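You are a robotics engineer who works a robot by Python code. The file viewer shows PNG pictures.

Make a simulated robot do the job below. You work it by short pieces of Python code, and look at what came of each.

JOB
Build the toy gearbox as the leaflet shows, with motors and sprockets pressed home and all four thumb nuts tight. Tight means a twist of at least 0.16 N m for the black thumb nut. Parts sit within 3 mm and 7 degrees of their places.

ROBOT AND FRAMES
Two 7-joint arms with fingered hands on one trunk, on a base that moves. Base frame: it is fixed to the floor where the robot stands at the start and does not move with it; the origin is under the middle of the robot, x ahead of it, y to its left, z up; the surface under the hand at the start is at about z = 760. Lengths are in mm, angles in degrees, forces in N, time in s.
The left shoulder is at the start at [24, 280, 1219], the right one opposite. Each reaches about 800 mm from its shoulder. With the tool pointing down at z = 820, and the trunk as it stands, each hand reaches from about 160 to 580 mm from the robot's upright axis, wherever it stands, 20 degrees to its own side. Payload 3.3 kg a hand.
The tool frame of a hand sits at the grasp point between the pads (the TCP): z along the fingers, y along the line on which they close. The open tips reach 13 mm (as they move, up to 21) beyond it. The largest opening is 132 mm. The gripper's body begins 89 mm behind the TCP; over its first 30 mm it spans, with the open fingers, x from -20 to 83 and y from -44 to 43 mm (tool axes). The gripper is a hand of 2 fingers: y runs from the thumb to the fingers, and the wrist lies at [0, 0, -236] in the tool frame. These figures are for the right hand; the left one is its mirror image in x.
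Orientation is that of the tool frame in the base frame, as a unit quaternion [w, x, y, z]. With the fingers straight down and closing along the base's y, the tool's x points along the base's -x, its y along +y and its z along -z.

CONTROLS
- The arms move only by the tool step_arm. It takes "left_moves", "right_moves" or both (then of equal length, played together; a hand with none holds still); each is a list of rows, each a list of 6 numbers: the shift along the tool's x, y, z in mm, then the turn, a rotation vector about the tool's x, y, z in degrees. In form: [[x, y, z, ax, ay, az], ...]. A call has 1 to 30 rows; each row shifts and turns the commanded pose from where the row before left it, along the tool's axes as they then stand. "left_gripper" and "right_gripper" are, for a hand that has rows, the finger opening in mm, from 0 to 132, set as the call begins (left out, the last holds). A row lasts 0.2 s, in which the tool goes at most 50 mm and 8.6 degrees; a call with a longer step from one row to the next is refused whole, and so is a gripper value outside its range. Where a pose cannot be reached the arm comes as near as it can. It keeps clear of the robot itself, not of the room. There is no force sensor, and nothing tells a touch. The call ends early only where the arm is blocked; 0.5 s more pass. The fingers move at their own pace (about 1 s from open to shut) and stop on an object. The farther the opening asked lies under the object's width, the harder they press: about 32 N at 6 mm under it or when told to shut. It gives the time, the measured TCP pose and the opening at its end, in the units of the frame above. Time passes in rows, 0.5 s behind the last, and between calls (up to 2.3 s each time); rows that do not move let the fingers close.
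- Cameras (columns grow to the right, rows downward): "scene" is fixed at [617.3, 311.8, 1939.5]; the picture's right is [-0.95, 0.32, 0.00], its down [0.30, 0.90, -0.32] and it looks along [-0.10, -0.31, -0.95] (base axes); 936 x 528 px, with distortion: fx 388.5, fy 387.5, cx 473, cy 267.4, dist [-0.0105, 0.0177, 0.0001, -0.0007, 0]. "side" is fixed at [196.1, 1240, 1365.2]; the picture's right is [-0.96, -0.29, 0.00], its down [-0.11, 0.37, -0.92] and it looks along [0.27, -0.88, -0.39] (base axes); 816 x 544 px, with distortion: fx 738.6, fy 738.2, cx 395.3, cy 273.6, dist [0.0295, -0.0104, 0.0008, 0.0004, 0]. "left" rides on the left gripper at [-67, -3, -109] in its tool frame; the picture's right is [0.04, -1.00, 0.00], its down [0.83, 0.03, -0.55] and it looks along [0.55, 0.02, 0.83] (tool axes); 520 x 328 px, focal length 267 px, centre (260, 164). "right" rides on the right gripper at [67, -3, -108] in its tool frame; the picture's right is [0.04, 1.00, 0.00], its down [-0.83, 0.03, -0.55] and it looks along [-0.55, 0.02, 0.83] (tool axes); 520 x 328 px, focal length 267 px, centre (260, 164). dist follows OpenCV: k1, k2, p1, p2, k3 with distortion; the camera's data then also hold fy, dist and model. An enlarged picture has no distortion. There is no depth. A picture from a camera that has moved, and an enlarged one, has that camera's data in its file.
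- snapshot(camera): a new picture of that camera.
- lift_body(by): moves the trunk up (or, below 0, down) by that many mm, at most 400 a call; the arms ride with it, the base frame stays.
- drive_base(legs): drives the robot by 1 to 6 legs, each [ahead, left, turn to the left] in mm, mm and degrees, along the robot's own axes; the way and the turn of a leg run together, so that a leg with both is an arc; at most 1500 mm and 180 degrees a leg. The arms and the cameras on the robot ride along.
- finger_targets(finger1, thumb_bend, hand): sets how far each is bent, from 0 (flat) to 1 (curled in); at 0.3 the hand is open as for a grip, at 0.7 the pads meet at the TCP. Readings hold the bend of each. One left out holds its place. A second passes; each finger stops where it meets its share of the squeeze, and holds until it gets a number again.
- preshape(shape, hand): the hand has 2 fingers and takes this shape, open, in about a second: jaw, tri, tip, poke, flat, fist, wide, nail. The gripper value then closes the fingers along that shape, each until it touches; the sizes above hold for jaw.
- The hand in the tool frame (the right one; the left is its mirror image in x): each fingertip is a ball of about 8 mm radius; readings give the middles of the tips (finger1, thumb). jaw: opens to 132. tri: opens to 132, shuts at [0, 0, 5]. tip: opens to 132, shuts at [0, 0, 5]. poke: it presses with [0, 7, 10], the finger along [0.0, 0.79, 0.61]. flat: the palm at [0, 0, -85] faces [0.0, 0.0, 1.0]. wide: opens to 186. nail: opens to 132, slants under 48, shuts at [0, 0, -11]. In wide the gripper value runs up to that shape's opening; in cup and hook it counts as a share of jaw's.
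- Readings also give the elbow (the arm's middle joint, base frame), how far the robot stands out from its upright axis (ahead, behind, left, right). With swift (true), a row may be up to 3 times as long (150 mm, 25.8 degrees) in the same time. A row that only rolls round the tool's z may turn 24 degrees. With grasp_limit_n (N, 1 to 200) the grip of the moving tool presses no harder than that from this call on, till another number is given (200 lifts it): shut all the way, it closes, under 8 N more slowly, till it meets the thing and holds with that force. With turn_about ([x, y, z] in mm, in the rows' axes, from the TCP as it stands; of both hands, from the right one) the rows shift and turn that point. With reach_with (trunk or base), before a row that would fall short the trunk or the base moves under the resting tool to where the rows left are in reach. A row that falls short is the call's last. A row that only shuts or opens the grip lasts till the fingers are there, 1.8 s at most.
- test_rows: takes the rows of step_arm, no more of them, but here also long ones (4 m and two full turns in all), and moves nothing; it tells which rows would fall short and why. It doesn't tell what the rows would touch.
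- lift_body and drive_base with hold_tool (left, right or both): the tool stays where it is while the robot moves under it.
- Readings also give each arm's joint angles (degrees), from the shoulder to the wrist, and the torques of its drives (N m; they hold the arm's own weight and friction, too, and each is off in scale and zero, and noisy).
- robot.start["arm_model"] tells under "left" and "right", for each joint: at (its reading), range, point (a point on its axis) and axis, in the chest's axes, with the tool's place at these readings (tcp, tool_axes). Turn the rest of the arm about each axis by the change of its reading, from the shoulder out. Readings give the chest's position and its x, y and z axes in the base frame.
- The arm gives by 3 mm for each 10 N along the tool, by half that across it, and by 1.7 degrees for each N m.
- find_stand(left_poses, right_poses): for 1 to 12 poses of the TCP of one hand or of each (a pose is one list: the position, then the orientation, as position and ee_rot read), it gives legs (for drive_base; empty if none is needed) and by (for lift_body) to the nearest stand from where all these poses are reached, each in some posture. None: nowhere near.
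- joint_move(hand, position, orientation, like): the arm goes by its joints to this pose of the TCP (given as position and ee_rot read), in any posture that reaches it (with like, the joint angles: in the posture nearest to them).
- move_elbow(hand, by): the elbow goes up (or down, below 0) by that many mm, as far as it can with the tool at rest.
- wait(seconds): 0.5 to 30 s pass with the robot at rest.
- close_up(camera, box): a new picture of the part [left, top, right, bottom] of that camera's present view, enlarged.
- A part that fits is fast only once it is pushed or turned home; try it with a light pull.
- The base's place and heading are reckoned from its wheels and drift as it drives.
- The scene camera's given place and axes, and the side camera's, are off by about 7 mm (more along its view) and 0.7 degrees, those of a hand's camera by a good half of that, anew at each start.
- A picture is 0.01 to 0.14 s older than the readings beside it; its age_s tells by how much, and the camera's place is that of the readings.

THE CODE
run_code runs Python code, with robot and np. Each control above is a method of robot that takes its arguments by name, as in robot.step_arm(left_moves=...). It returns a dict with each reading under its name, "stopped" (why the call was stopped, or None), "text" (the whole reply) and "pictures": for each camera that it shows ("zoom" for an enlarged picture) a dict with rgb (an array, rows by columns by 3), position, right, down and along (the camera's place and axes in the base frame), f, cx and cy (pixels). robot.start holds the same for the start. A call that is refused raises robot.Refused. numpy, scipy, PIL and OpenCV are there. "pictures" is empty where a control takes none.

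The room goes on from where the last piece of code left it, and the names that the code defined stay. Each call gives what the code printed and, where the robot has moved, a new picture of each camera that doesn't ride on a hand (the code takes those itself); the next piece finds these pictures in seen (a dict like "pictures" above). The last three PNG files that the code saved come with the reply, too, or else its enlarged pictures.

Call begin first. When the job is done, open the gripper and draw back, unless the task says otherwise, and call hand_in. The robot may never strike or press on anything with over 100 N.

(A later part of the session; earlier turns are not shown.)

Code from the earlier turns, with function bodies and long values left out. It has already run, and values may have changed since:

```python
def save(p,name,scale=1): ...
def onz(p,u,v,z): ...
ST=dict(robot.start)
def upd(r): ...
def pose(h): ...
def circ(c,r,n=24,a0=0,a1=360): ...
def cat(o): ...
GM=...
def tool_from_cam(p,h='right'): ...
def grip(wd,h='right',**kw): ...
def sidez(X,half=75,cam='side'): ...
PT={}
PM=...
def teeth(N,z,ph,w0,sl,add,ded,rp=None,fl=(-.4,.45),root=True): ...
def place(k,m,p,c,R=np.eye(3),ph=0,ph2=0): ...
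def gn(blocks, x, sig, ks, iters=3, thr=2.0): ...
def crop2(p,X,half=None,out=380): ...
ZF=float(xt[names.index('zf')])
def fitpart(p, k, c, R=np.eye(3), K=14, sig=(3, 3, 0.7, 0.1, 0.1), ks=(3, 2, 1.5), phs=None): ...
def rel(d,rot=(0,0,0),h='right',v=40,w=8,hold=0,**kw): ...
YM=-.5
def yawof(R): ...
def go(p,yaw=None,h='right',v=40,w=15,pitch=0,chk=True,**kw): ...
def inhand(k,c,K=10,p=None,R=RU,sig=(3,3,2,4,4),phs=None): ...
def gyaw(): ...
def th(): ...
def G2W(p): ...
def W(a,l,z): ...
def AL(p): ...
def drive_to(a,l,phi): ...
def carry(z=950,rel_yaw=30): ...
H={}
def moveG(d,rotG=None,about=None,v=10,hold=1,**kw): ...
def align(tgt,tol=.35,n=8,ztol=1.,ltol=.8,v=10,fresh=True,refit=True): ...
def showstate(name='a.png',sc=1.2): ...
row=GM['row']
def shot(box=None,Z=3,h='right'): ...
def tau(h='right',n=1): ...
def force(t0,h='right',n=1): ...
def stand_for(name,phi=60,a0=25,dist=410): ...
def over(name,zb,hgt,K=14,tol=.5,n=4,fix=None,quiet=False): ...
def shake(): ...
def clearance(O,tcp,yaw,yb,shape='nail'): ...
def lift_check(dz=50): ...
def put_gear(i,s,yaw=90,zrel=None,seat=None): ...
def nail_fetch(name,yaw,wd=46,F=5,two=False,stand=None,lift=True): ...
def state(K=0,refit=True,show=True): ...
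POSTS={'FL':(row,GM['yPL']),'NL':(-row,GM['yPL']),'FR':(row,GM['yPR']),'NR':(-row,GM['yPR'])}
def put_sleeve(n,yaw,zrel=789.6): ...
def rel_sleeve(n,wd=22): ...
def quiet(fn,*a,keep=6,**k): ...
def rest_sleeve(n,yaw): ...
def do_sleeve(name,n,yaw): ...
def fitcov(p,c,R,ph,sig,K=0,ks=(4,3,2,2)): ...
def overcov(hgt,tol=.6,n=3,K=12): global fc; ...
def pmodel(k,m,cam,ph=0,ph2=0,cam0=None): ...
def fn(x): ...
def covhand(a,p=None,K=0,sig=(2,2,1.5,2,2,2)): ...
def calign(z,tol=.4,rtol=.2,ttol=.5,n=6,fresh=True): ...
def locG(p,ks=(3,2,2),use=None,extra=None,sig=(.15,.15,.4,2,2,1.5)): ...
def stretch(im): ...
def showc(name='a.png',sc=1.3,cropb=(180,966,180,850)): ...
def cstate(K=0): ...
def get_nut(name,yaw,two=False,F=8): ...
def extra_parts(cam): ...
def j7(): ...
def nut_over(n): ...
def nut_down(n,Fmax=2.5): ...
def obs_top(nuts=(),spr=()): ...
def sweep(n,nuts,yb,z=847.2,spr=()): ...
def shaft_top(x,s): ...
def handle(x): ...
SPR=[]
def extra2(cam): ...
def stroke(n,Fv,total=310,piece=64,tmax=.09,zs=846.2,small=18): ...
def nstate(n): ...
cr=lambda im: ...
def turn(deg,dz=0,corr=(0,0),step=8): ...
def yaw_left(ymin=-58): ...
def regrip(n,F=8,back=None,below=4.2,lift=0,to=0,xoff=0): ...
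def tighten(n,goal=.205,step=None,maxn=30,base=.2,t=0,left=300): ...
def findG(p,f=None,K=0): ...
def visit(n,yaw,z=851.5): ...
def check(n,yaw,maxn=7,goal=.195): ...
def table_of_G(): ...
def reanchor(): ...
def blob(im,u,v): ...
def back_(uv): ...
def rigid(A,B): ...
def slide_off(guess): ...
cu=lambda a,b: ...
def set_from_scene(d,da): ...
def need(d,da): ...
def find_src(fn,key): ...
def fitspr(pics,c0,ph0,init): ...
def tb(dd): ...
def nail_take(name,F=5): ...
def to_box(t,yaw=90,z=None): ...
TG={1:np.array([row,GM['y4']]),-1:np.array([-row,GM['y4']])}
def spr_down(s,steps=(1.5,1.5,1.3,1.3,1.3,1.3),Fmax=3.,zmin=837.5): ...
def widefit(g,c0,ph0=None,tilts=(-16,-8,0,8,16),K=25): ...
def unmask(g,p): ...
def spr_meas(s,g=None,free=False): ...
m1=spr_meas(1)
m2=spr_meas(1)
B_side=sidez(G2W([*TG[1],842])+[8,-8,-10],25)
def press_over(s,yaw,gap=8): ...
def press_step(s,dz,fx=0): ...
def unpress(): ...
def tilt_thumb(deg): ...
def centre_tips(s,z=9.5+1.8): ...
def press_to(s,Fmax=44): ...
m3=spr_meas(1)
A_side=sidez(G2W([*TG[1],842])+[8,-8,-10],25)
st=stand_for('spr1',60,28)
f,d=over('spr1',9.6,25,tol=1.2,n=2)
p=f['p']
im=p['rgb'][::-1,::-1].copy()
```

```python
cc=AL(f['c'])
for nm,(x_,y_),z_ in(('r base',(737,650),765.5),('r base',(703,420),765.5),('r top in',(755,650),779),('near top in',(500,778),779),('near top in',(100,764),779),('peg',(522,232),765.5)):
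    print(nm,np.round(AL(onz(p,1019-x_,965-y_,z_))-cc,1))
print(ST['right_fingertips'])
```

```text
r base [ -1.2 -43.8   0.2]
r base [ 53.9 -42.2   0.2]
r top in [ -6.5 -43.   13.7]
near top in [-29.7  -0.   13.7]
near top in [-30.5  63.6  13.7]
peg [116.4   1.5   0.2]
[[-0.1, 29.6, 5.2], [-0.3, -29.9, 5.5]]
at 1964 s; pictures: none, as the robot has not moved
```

```python
grip(41,grasp_limit_n=4); rel([0,0,0],[0,0,-3.6])
f,d=over('spr1',9.6,25,tol=.8,n=2); rel(d*.7+[0,0,15],v=6,hold=1); f,d=over('spr1',9.6,10,tol=.6,n=3)
t0=tau(n=3)
for dz in(4,3,2,1,1,1):
    rel([d[0]*.5,d[1]*.5,dz],v=2,hold=1); f,d=over('spr1',0,0,n=0,quiet=True); Fv=force(t0); print(d,Fv)
    if Fv[2]>3 or d[2]<8.7: break
if Fv[2]>3: rel([0,0,-1.2],v=2)
grip(0,grasp_limit_n=4); print(ST['right_grip_width'],ST['right_fingertips'],force(t0))
h=inhand('spr',[d[0],YM,5+d[2]],K=14,sig=(3,3,1,2,2)); H['f']=h
save(crop2(h['p'],h['X'],half=260,out=700),'a.png'); save(sidez(PT['spr1']+[8,-8,-10],45),'b.png')
```

```text
over spr1 25 [ 0.35  0.72 -0.65] 130 765.2
 over spr1 10 [-0.33  0.15  0.09] 132 765.5
[-0.29 -0.55 16.27] [-0.07 -0.49  1.23]
[ 0.06 -0.36 12.45] [ 0.05 -0.2   0.03]
[ 0.06  0.31 10.75] [ 0.28 -0.1   0.63]
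[-0.07  0.07  9.81] [-0.25 -0.35  1.28]
[ 0.47 -0.05  9.29] [ 0.29  0.14 -0.05]
[-0.04 -0.38  8.32] [0.23 0.47 0.8 ]
27.1 [[-0.3, 24.2, 6.3], [-0.4, -22.2, 5.9]] [0.49 0.99 3.57]
 inhand spr [-0.13  0.92 13.9 ] lean [-0.04 -0.19] {'med': 0.21, 'inl': 111, 'n': 166} w 27.1 ph 30.5
at 1972 s; pictures: scene, side, a.png, b.png
```

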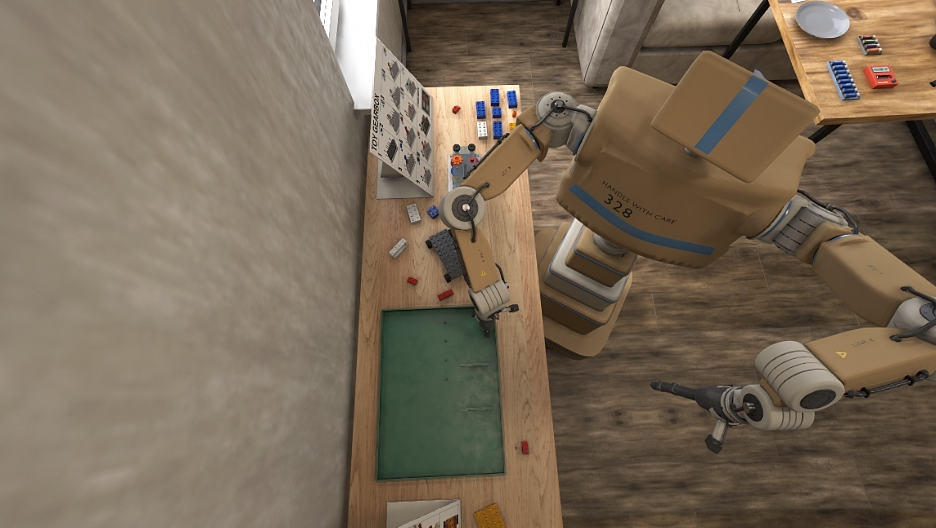

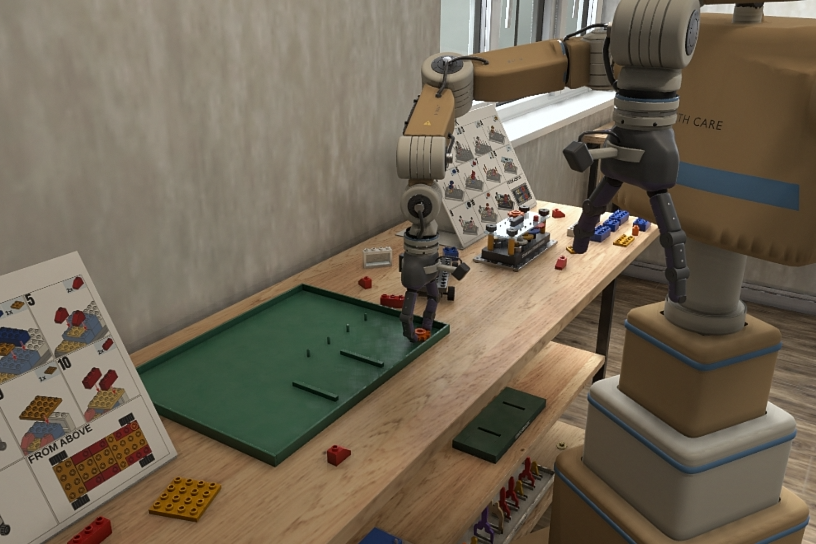

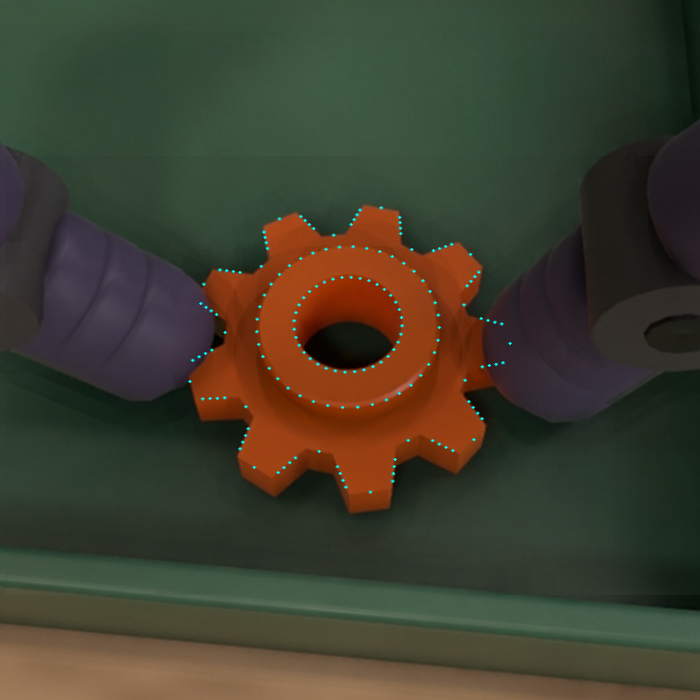

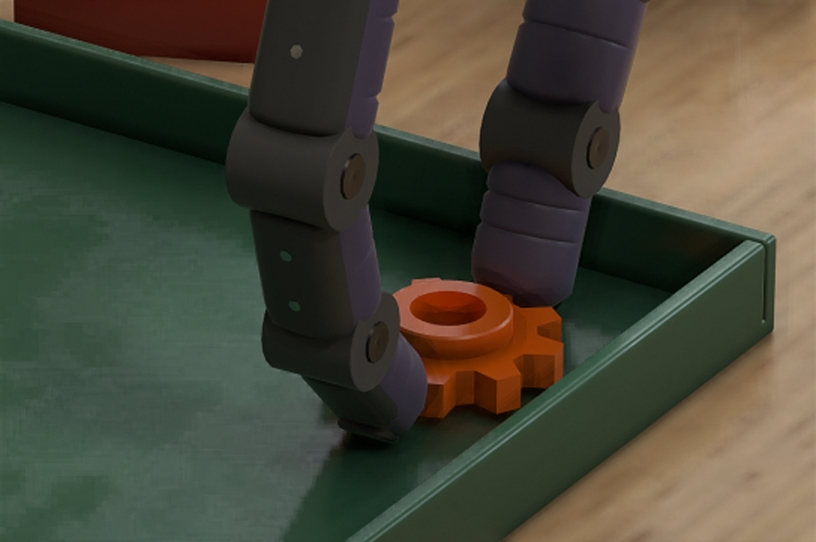

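```python
rel([0,0,-3],v=1.5,hold=3); h1=inhand('spr',h['c'],K=22,sig=(3,3,2,4,4)); print(ST['right_fingertips'],force(t0))
tp,tR=tool_from_cam(h1['shot']); dW=W(18,42,0)-W(0,0,0); dt=tR.T@dW
rel(dt,v=5,hold=2); h2=inhand('spr',h1['c'],K=25,sig=(3,3,2,4,4)); H['f']=h2
tp,tR=tool_from_cam(h2['shot']); cw=tp+tR@h2['c']; print(cw,AL(cw)-cc,ST['right_fingertips'],force(t0)); PT['spr1']=np.r_[cw[:2],ZF]
save(crop2(h2['p'],h2['X'],half=260,out=700),'a.png'); save(sidez(PT['spr1']+[8,-8,-10],45),'b.png')
```

```text
inhand spr [-0.06  0.46 14.04] lean [-0.17  0.  ] {'med': 0.22, 'inl': 108, 'n': 166} w 28.6 ph 30.7
[[0.0, 23.7, 5.8], [-0.2, -21.5, 4.6]] [ 0.13 -0.08 -0.25]
 inhand spr [-0.05  0.4  14.24] lean [-0.19  0.03] {'med': 0.23, 'inl': 107, 'n': 166} w 28.6 ph 30.8
[532.43 127.1  767.08] [17.4  42.5   1.79] [[0.0, 23.7, 5.8], [-0.2, -21.5, 4.6]] [-1.05  0.68 -3.02]
at 1976 s; pictures: scene, side, a.png, b.png
```

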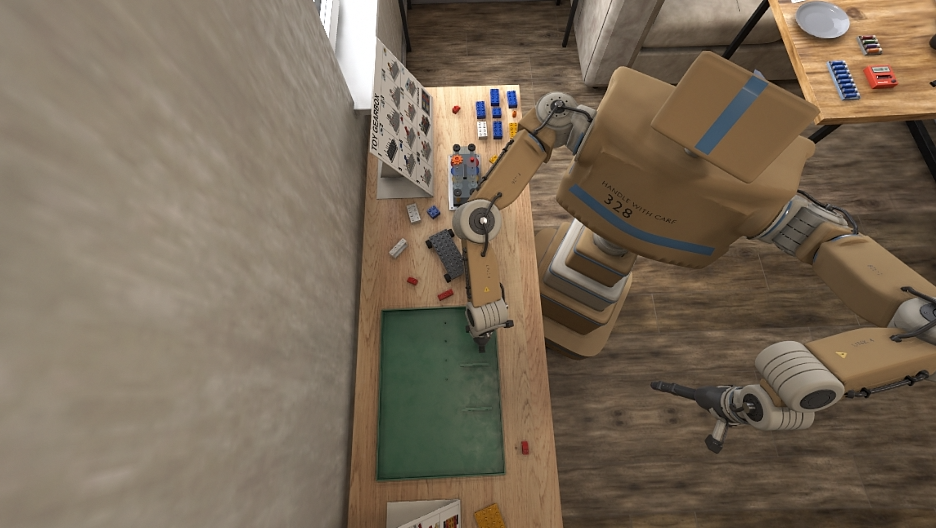

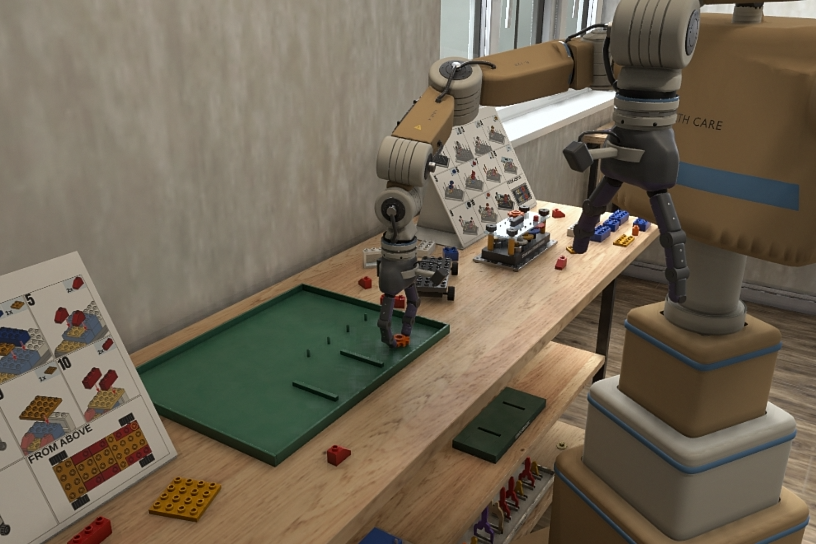

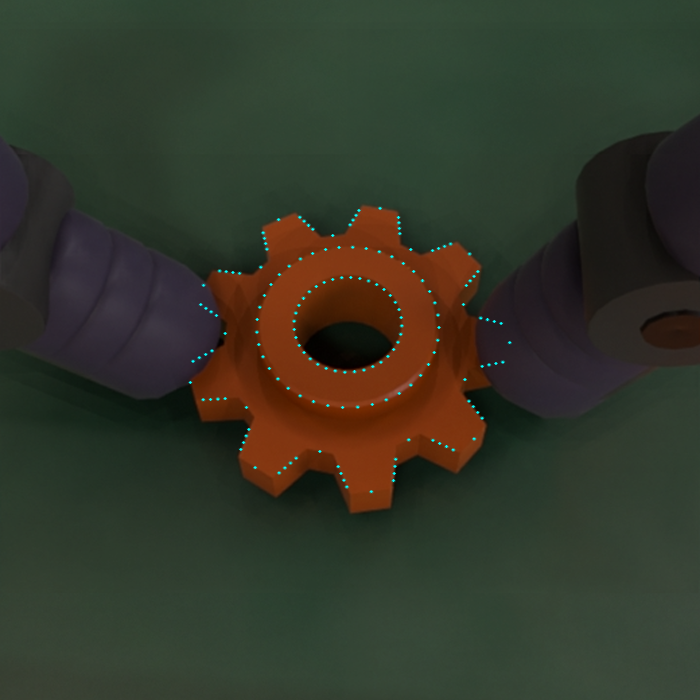

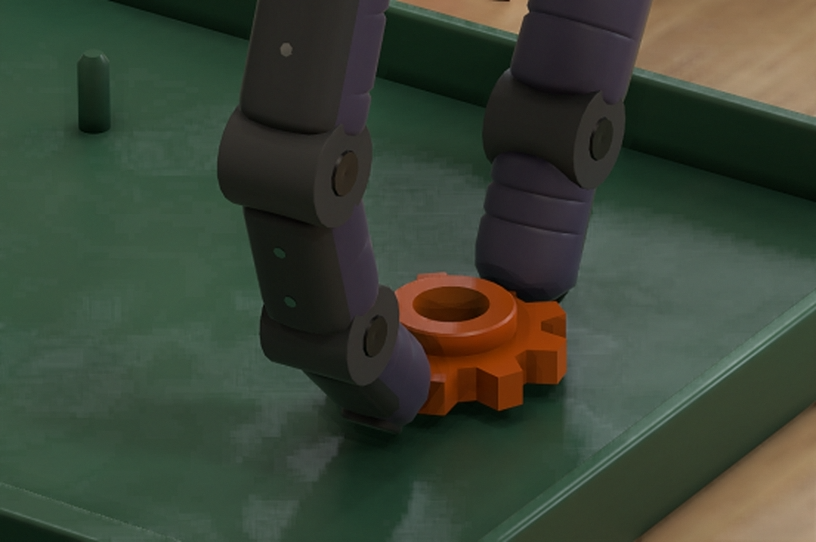

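```python
rel([0,0,2.0],v=1.5,hold=2); grip(44,grasp_limit_n=5); rel([0,0,-45],v=8)
_pm3=pmodel
PM['khz']=.8
def pmodel(k,m,cam,ph=0,ph2=0,cam0=None):
    if k=='spr':
        Z=lambda z:np.array([0,0,z])
        return cat([circ(Z(m['kh']),m['kb'],36),circ(Z(m['kh']-m['khz']),m['khr'],40),teeth(9,m['kt'],ph,m['kw'],m['ksl'],0.,m['kr']-m['kroot'],rp=m['kr'],fl=(-3.3,-2.5,-1.7,-.9))])
    return _pm3(k,m,cam,ph,ph2,cam0)
keys2=['kr','kroot','kt','kw','ksl','khr','kb','khz']; gs_=[m1['g'],m2['g'],m3['g']]
def blk2(i,g_):
    def fn(x):
        m=dict(PM); m.update(zip(keys2,x[:8])); return (g_,)+place('spr',m,g_,np.r_[TG[1],x[8]],np.eye(3),x[9],0)
    return (list(range(8))+[8+2*i,9+2*i],fn)
x0=np.r_[[PM[k] for k in keys2],832.2,24,832.2,24,833.9,24.7]; x0[2]-=.8
xx,info,sd=gn([blk2(i,g_) for i,g_ in enumerate(gs_)],x0,np.r_[.5,.5,1,.3,.1,.3,.3,.5,[1,2]*3],(3,2,1.5)); print(dict(zip(keys2,np.round(xx,2))),xx[8:],info)
PM.update(zip(keys2,xx[:8]))
for g_ in gs_: f_=widefit(g_,[*TG[1],833],tilts=(0,),K=16)
upd(robot.preshape(shape='nail',hand='right')); grip(47,grasp_limit_n=5)
f,d=over('spr1',0,45,K=25,n=0); print(AL(f['c']),f['ph'],yawof(pose('right')[1]))
```

```text
{'kr': np.float64(18.91), 'kroot': np.float64(14.51), 'kt': np.float64(7.18), 'kw': np.float64(2.41), 'ksl': np.float64(0.24), 'khr': np.float64(10.52), 'kb': np.float64(6.16), 'khz': np.float64(0.73)} [832.28  23.66 832.23  23.7  834.    24.52] {'med': 0.67, 'inl': 249, 'n': 498}
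 wide [ 24.92 -39.4  832.21] lean [-0.08  0.02] ph 24.0 {'med': 0.28, 'inl': 148, 'n': 166}
 wide [ 24.86 -39.36 832.11] lean [ 0.02 -0.05] ph 24.1 {'med': 0.25, 'inl': 146, 'n': 166}
 wide [ 24.95 -39.25 833.73] lean [-0.04  0.19] ph 24.8 {'med': 0.25, 'inl': 145, 'n': 166}
 over spr1 45 [-0.33  0.25 24.91] 149 764.8
[464.37 291.09 764.78] 15.310726330227075 -15.51458484468756
at 1983 s; pictures: scene, side, 10643_zoom.png, 10644_zoom.png, 10645_zoom.png
```

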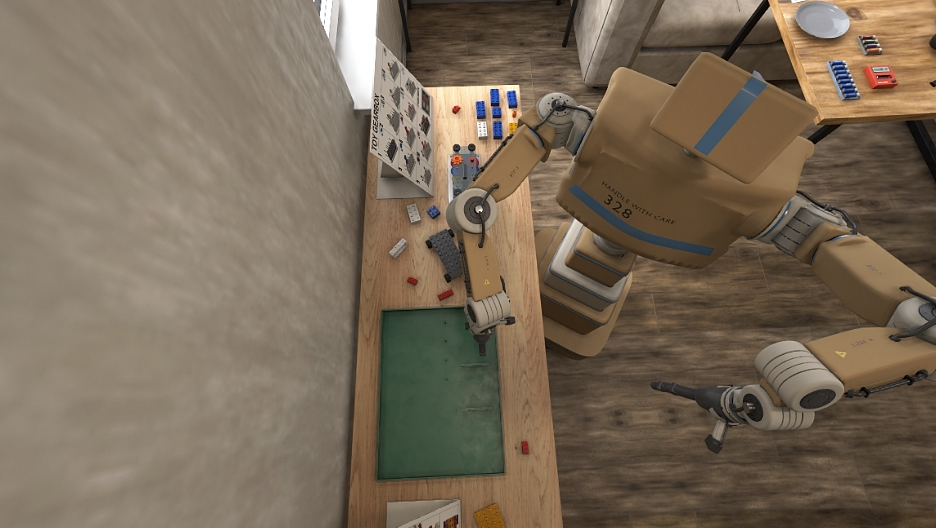

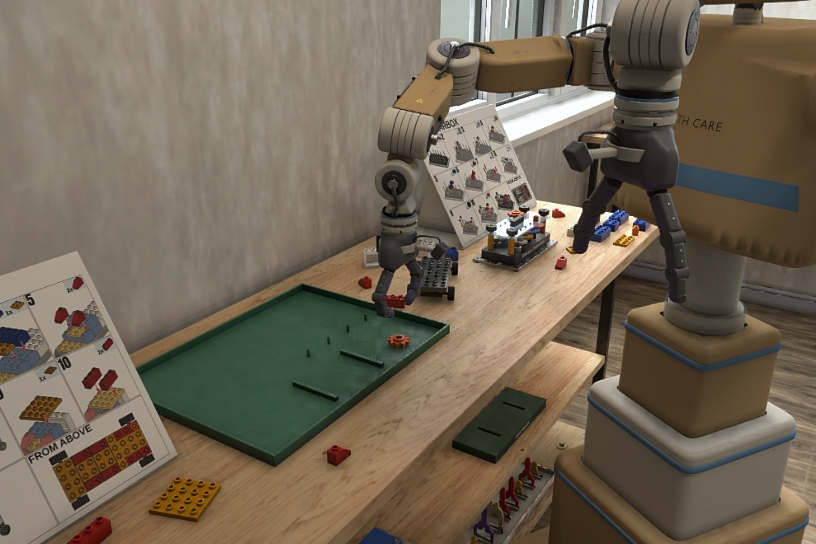

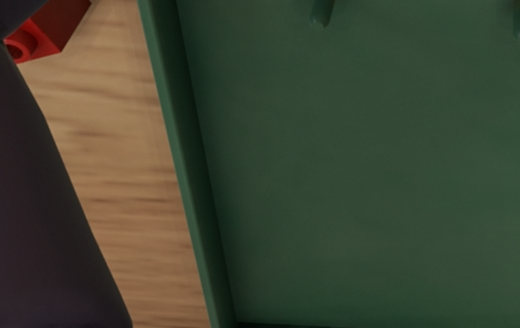

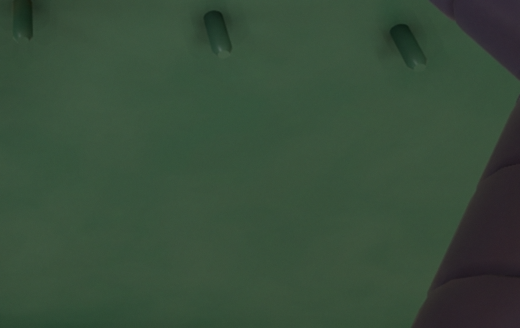

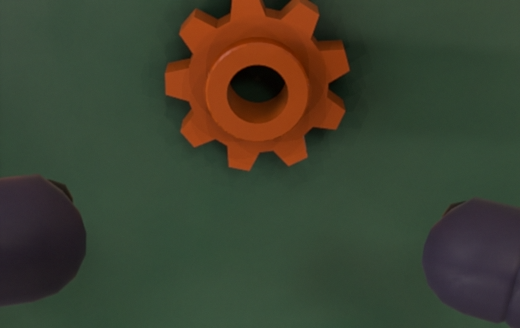

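```python
rel(d*[1,1,0]+[0,0,d[2]+20],v=10)
ok=nail_take('spr1'); print(ok); save(sidez(PT['spr1']+[8,-8,-8],50),'b.png')
```

```text
over spr1 25 [ 0.74 -0.83  0.01] 155 766.9
 over spr1 13 [ 0.27  0.52 -0.7 ] 150 764.9
  ball over floor [ 0.32  0.25 11.31] [-0.13 -0.58  1.82] [[0.3, 31.0, -9.5], [0.3, -32.0, -11.1]]
  ball over floor [-0.12  0.63  9.62] [ 0.07 -0.37  0.48] [[0.3, 31.0, -9.5], [0.3, -32.0, -11.1]]
  ball over floor [-0.21  0.52  9.71] [-0.4  -0.07  0.94] [[0.3, 31.0, -9.5], [0.3, -32.0, -11.1]]
  ball over floor [-0.18  0.47  8.15] [-0.13  0.5  -0.52] [[0.3, 31.0, -9.5], [0.3, -32.0, -11.1]]
  ball over floor [ 0.5  -0.38  7.11] [-0.37  0.24  2.58] [[0.9, 30.9, -11.1], [0.3, -32.0, -11.1]]
  ball over floor [ 0.47 -0.1   6.56] [ 0.22 -1.03  5.94] [[0.9, 30.9, -11.1], [0.3, -32.0, -11.1]]
36.8 [[-0.3, 25.5, -10.7], [-0.2, -25.5, -10.6]]
 inhand spr [-0.   -0.6  -4.31] lean [ 0.22 -0.23] {'med': 0.31, 'inl': 137, 'n': 166} w 36.8 ph 30.7
 inhand spr [ 0.02 -1.24 -4.12] lean [ 0.27 -1.1 ] {'med': 0.33, 'inl': 130, 'n': 166} w 30.0 ph 31.1
 inhand spr [ 0.03 -1.24 -4.12] lean [ 0.25 -1.13] {'med': 0.34, 'inl': 131, 'n': 166} w 30.0 ph 31.1
True
at 1993 s; pictures: scene, side, a.png, b.png
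```

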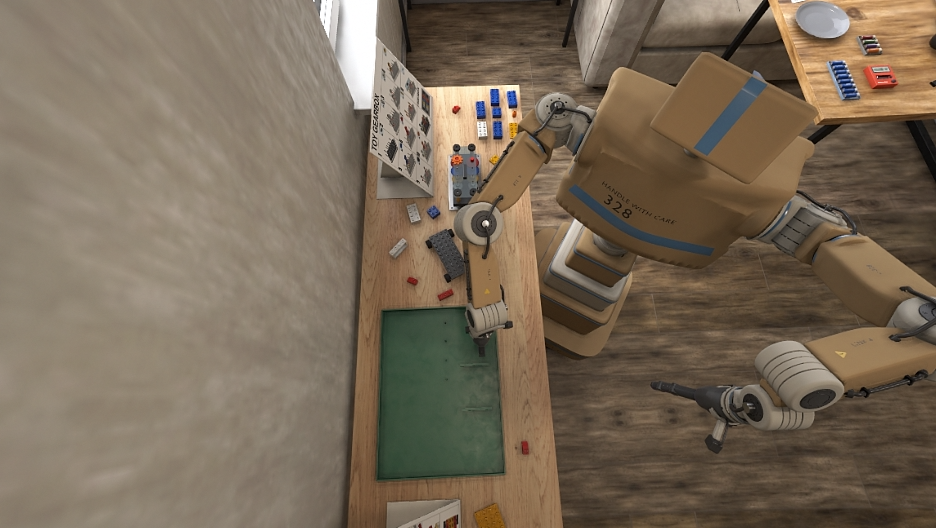

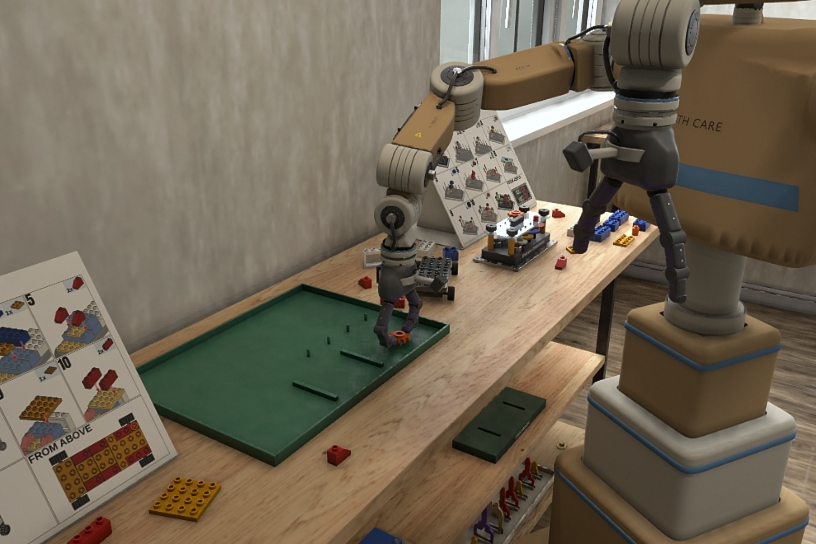

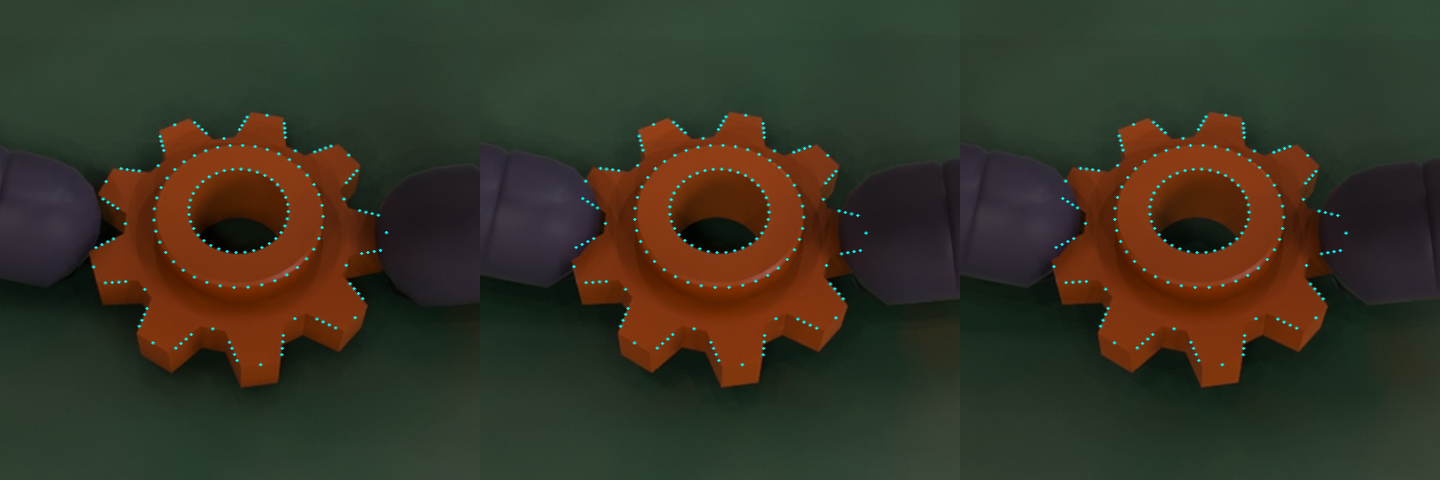

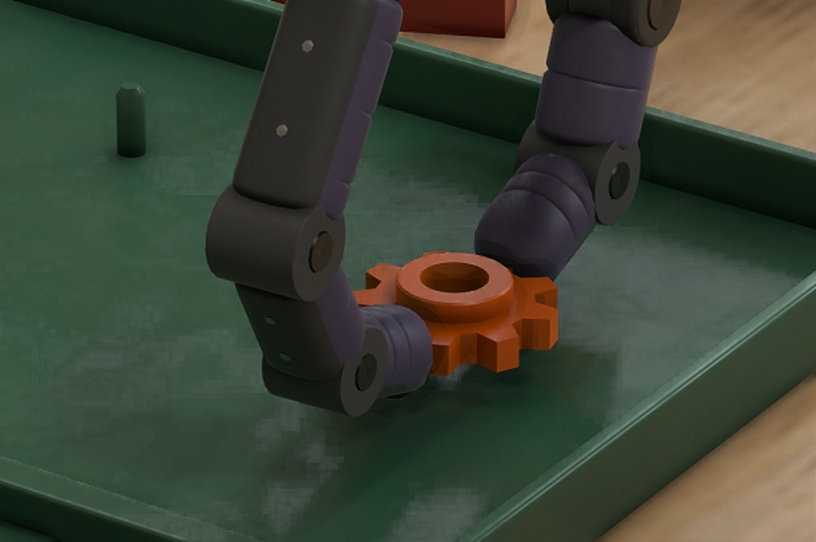

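```python
ok=shake(); assert ok
lift_check(50); to_box(TG[-1],90)
O=obs_top(list(POSTS),()); O=O[np.hypot(np.abs(O[:,0])-row,O[:,1]-GM['y4'])>7]
O=np.vstack([O,[list(a)+[0] for a in circ([*TG[1],841.2],19,40)[0]],[list(a)+[0] for a in circ([*TG[1],845.3],10.5,30)[0]]])
for yb in(23,29): print(yb,' '.join('%d:%.0f'%(y,clearance(O,np.array([*TG[-1],836.5]),y,yb,'nail')) for y in range(20,121,5)))
showstate()
```

```text
inhand spr [ 0.02 -1.22 -4.03] lean [ 0.27 -1.38] {'med': 0.3, 'inl': 129, 'n': 166} w 30.0 ph 31.1
stable True [[-0.4, 21.6, -11.5], [0.1, -24.7, -11.0]]
 inhand spr [ 0.03 -1.2  -3.96] lean [ 0.19 -1.56] {'med': 0.32, 'inl': 123, 'n': 166} w 30.0 ph 31.2
stand [  24.58 -111.65] 16.6
 G search [-1.11 -2.04  0.  ] 0 335
 -10.0 -56.9 887.6 lean 4.1 0.7 hand 0.2 -1.5 -3.8 fit 106/230
 -10.0 -56.8 887.5 lean 4.1 0.6 hand 0.1 -1.5 -3.6 fit 104/235
23 20:0 25:2 30:4 35:7 40:7 45:6 50:6 55:7 60:5 65:4 70:3 75:2 80:1 85:1 90:1 95:1 100:1 105:2 110:3 115:2 120:-0
29 20:-2 25:0 30:3 35:5 40:3 45:3 50:3 55:3 60:3 65:1 70:-0 75:-1 80:-1 85:-2 90:-2 95:-2 100:-1 105:-1 110:-0 115:-0 120:-2
at 2007 s; pictures: scene, side, a.png
```

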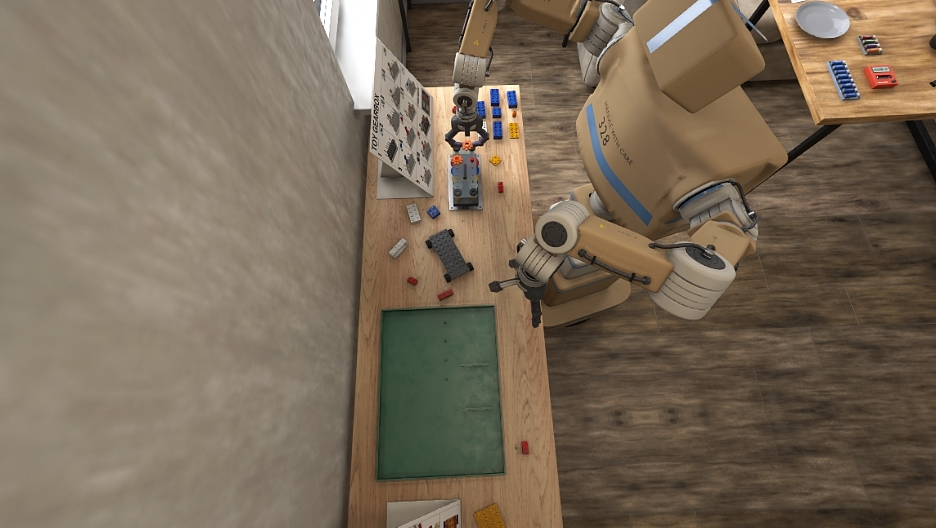

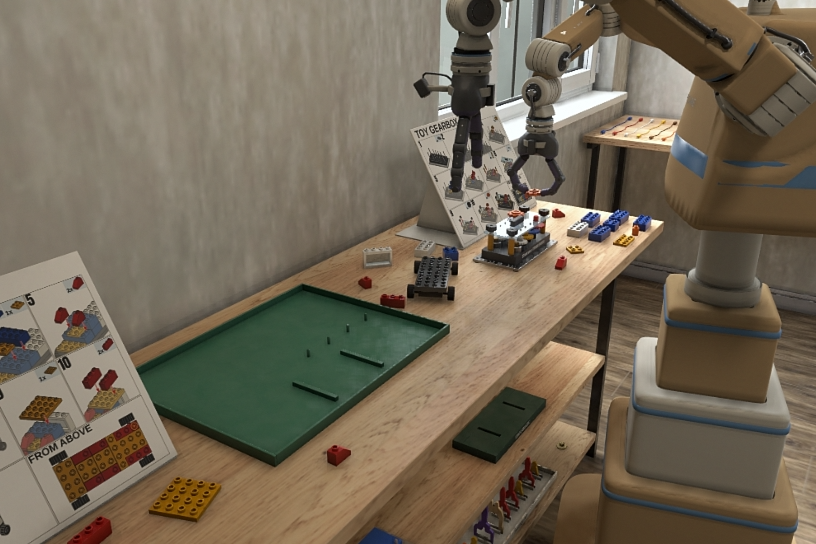

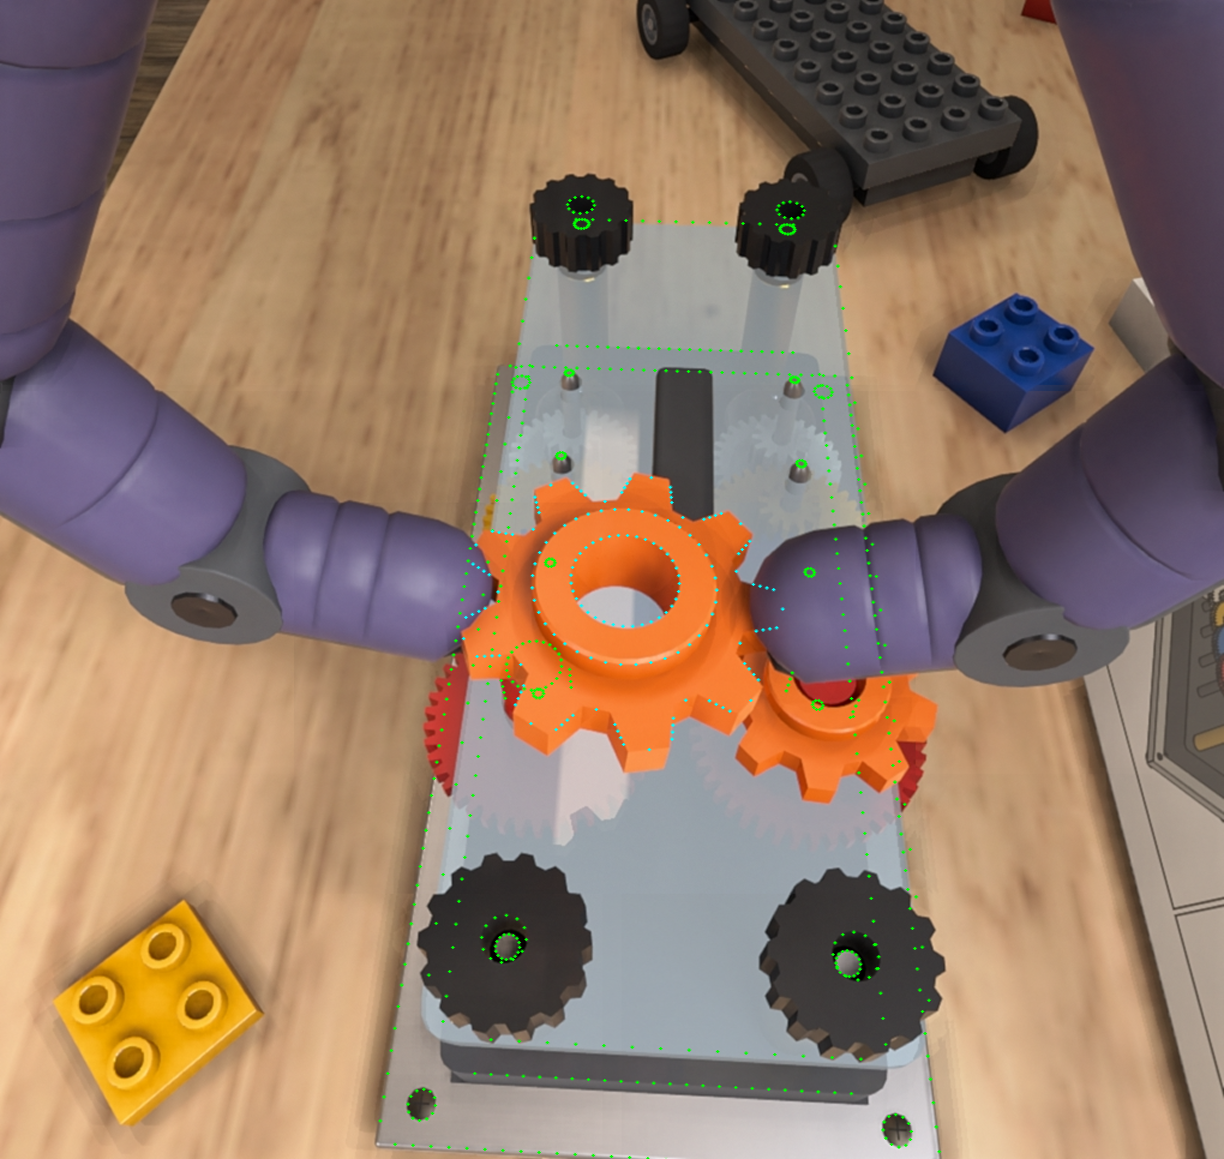

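```python
go(G2W([*TG[-1],862]),gyaw()+50); state(); state()
align([*TG[-1],853],tol=1.5,ztol=2,fresh=False,ltol=1.5,n=3,v=5)
align([*TG[-1],845.5],tol=.45,ztol=.9,fresh=False,ltol=2.,v=4,n=5)
assert np.linalg.norm(H['c'][:2]-TG[-1])<.9
spr_down(-1,steps=(1.5,1.5,1.3,1.3,1.2),Fmax=2.2,zmin=840.)
showstate(); save(sidez(G2W([*TG[-1],842])+[8,-8,-10],45),'b.png')
```

```text
-24.7 -40.8 866.7 lean 3.7 -2.8 hand 0.1 -1.4 -3.6 fit 88/197
 -24.7 -40.9 866.7 lean 3.7 -2.8 hand 0.1 -1.5 -3.6 fit 89/202
 -25.1 -37.9 852.0 lean 0.2 -0.4 hand 0.1 -1.5 -3.5 fit 86/177
 -26.3 -39.4 845.1 lean 0.3 -0.5 hand 0.1 -1.5 -3.4 fit 105/186
 -24.8 -40.2 845.2 lean 0.3 -0.5 hand 0.0 -1.4 -3.3 fit 99/187
 -25.0 -40.0 845.2 lean -0.7 0.3 hand 0.0 -1.2 -3.3 fit 101/188
 -25.9 -38.7 844.7 lean -0.9 0.3 hand -0.0 -1.2 -3.3 fit 105/185
 -24.7 -38.6 845.2 lean -0.8 0.2 hand -0.0 -1.2 -3.3 fit 97/179
  not aligned [-0.46 -0.61  0.31]
 -25.5 -39.2 844.3 lean -1.0 0.3 hand -0.1 -1.2 -3.2 fit 105/191
   F [ 0.06 -0.19  0.46] tcp [-26.28 -38.62 841.  ] 29.0
 -25.4 -39.9 842.9 lean -1.0 0.3 hand -0.0 -1.2 -3.2 fit 110/194
   F [-0.01  0.2   0.7 ] tcp [-26.15 -39.32 839.56] 29.0
 -25.1 -38.9 841.4 lean -0.9 0.6 hand -0.0 -1.2 -3.2 fit 108/195
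   F [-0.2   0.06  0.77] tcp [-25.82 -38.3  838.11] 29.0
 -24.8 -39.7 840.2 lean 0.9 -1.3 hand -0.1 -1.3 -3.5 fit 111/184
   F [0.2  0.32 0.06] tcp [-25.69 -39.11 836.62] 29.5
 -24.8 -39.6 838.8 lean 0.7 -1.2 hand -0.1 -1.4 -3.5 fit 105/190
   F [ 0.17  0.33 -0.23] tcp [-25.66 -38.96 835.17] 29.8
at 2020 s; pictures: scene, side, a.png, b.png
```

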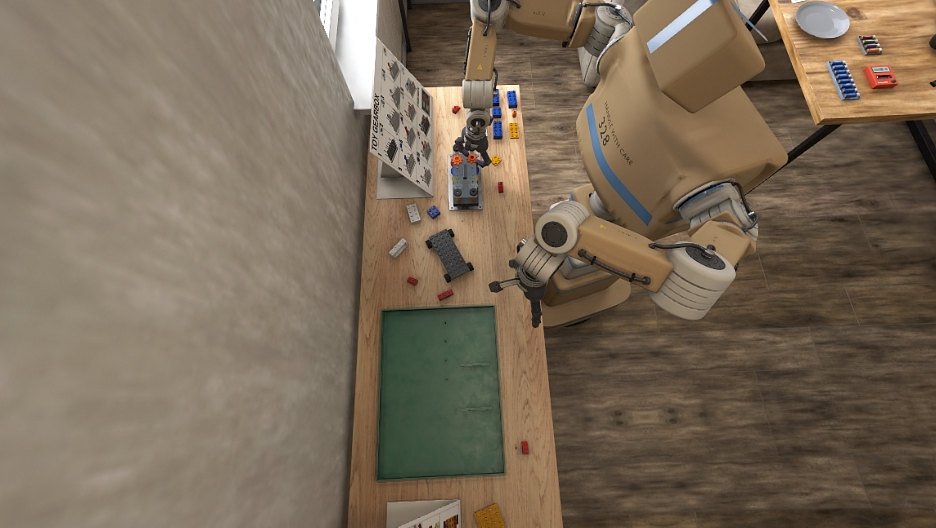

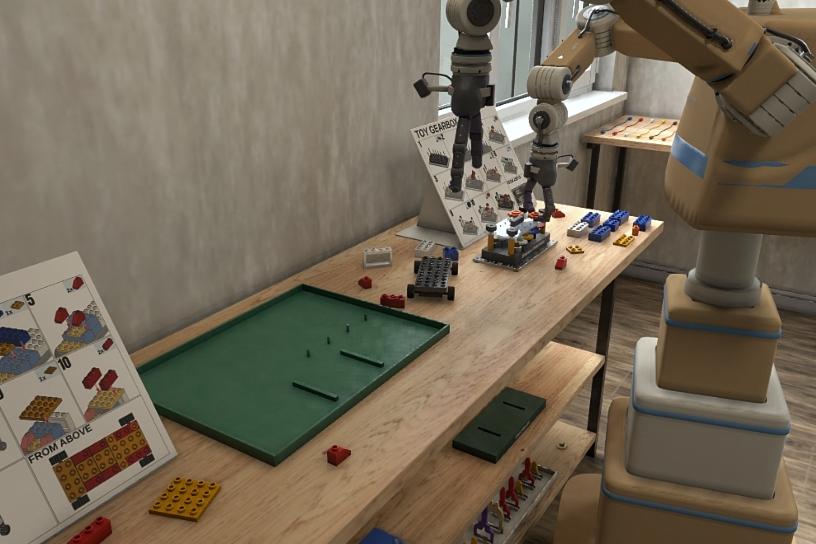

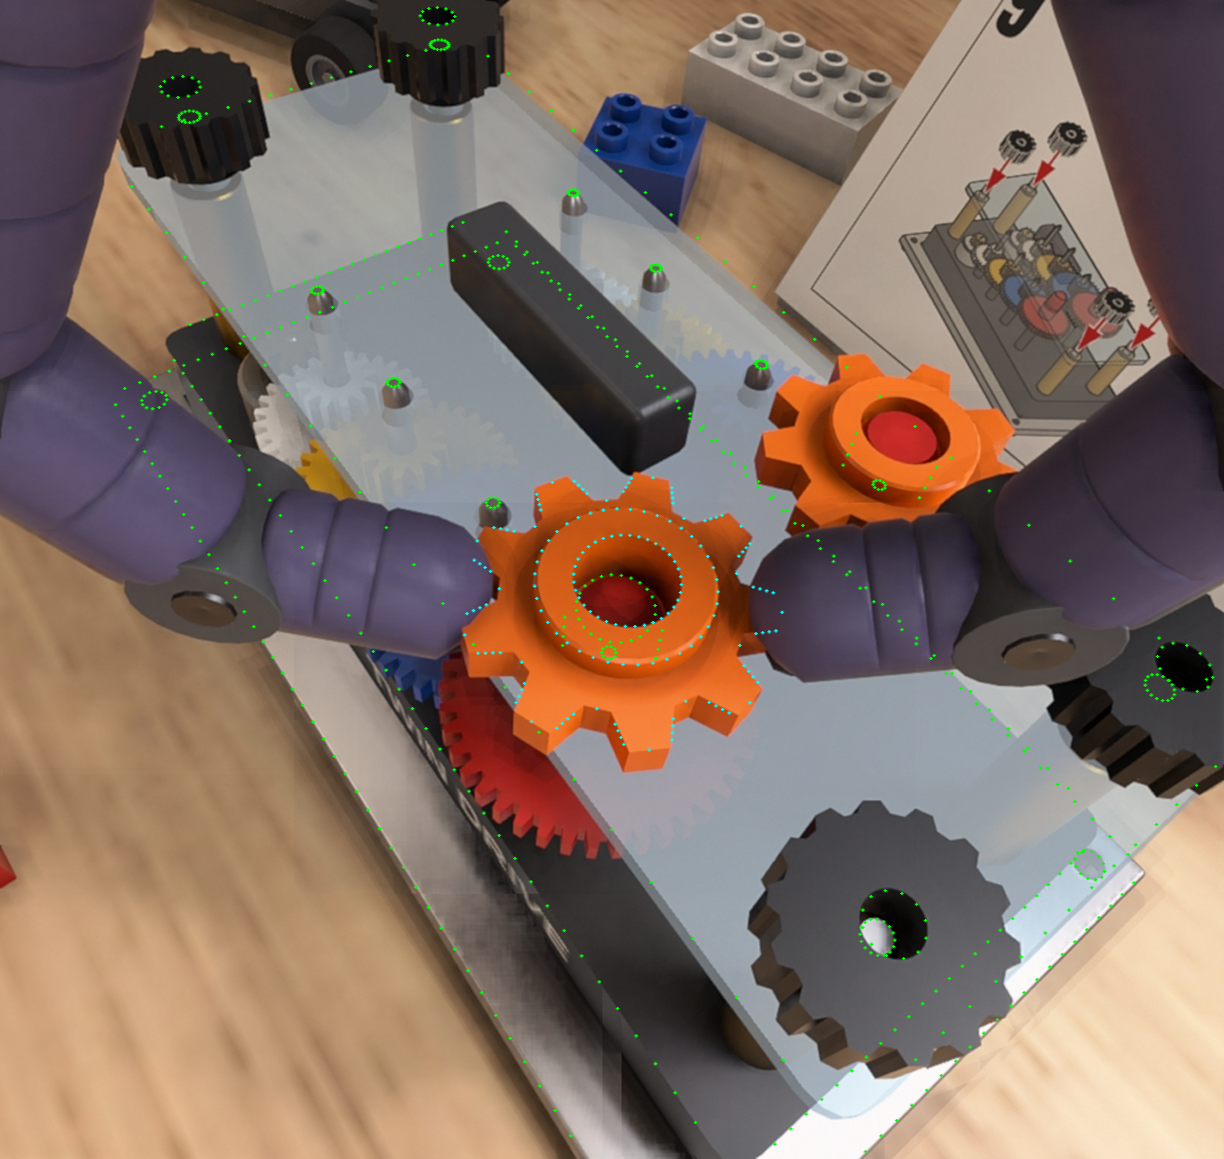

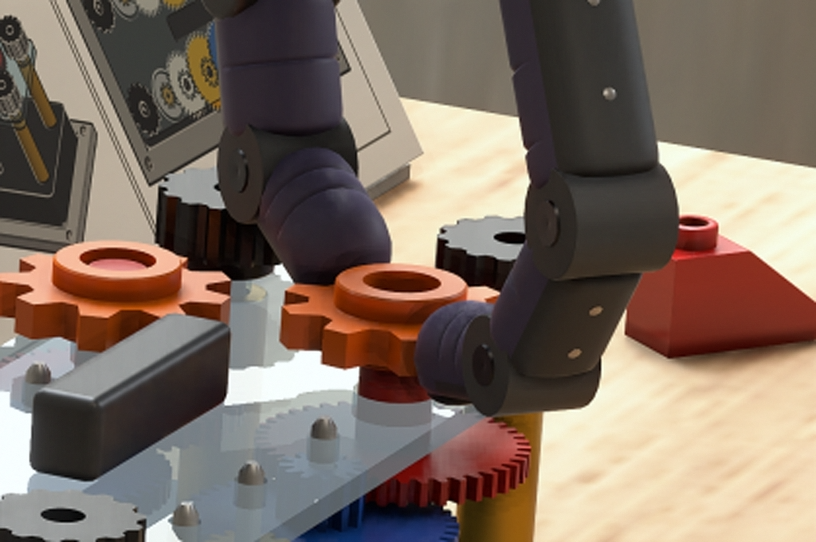

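```python
grip(40,grasp_limit_n=5); print(ST['right_fingertips'],force(H['t0']))
moveG([0,0,22],v=5); go(G2W([*TG[-1],880]),gyaw()+65)
upd(robot.preshape(shape='jaw',hand='right')); grip(60,grasp_limit_n=25)
SPR.append(-1)
go(G2W([*TG[-1],868]),gyaw()+65); g=findG(shot()); H['g']=g; print(g['info'])
fn0=widefit(g,[*TG[-1],833],tilts=(0,),K=20)
save(crop2(g,fn0['X'],out=800),'a.png'); B_side=sidez(G2W([0,GM['y4'],842])+[8,-8,-10],40); save(B_side,'b.png')
```

```text
[[0.0, 26.3, -11.0], [-0.7, -29.0, -11.0]] [-0.    0.25  0.76]
{'med': 0.51, 'inl': 216, 'n': 620}
 wide [-25.48 -39.38 832.15] lean [ 0.13 -0.1 ] ph 2.3 {'med': 0.23, 'inl': 141, 'n': 166}
at 2027 s; pictures: scene, side, a.png, b.png
```

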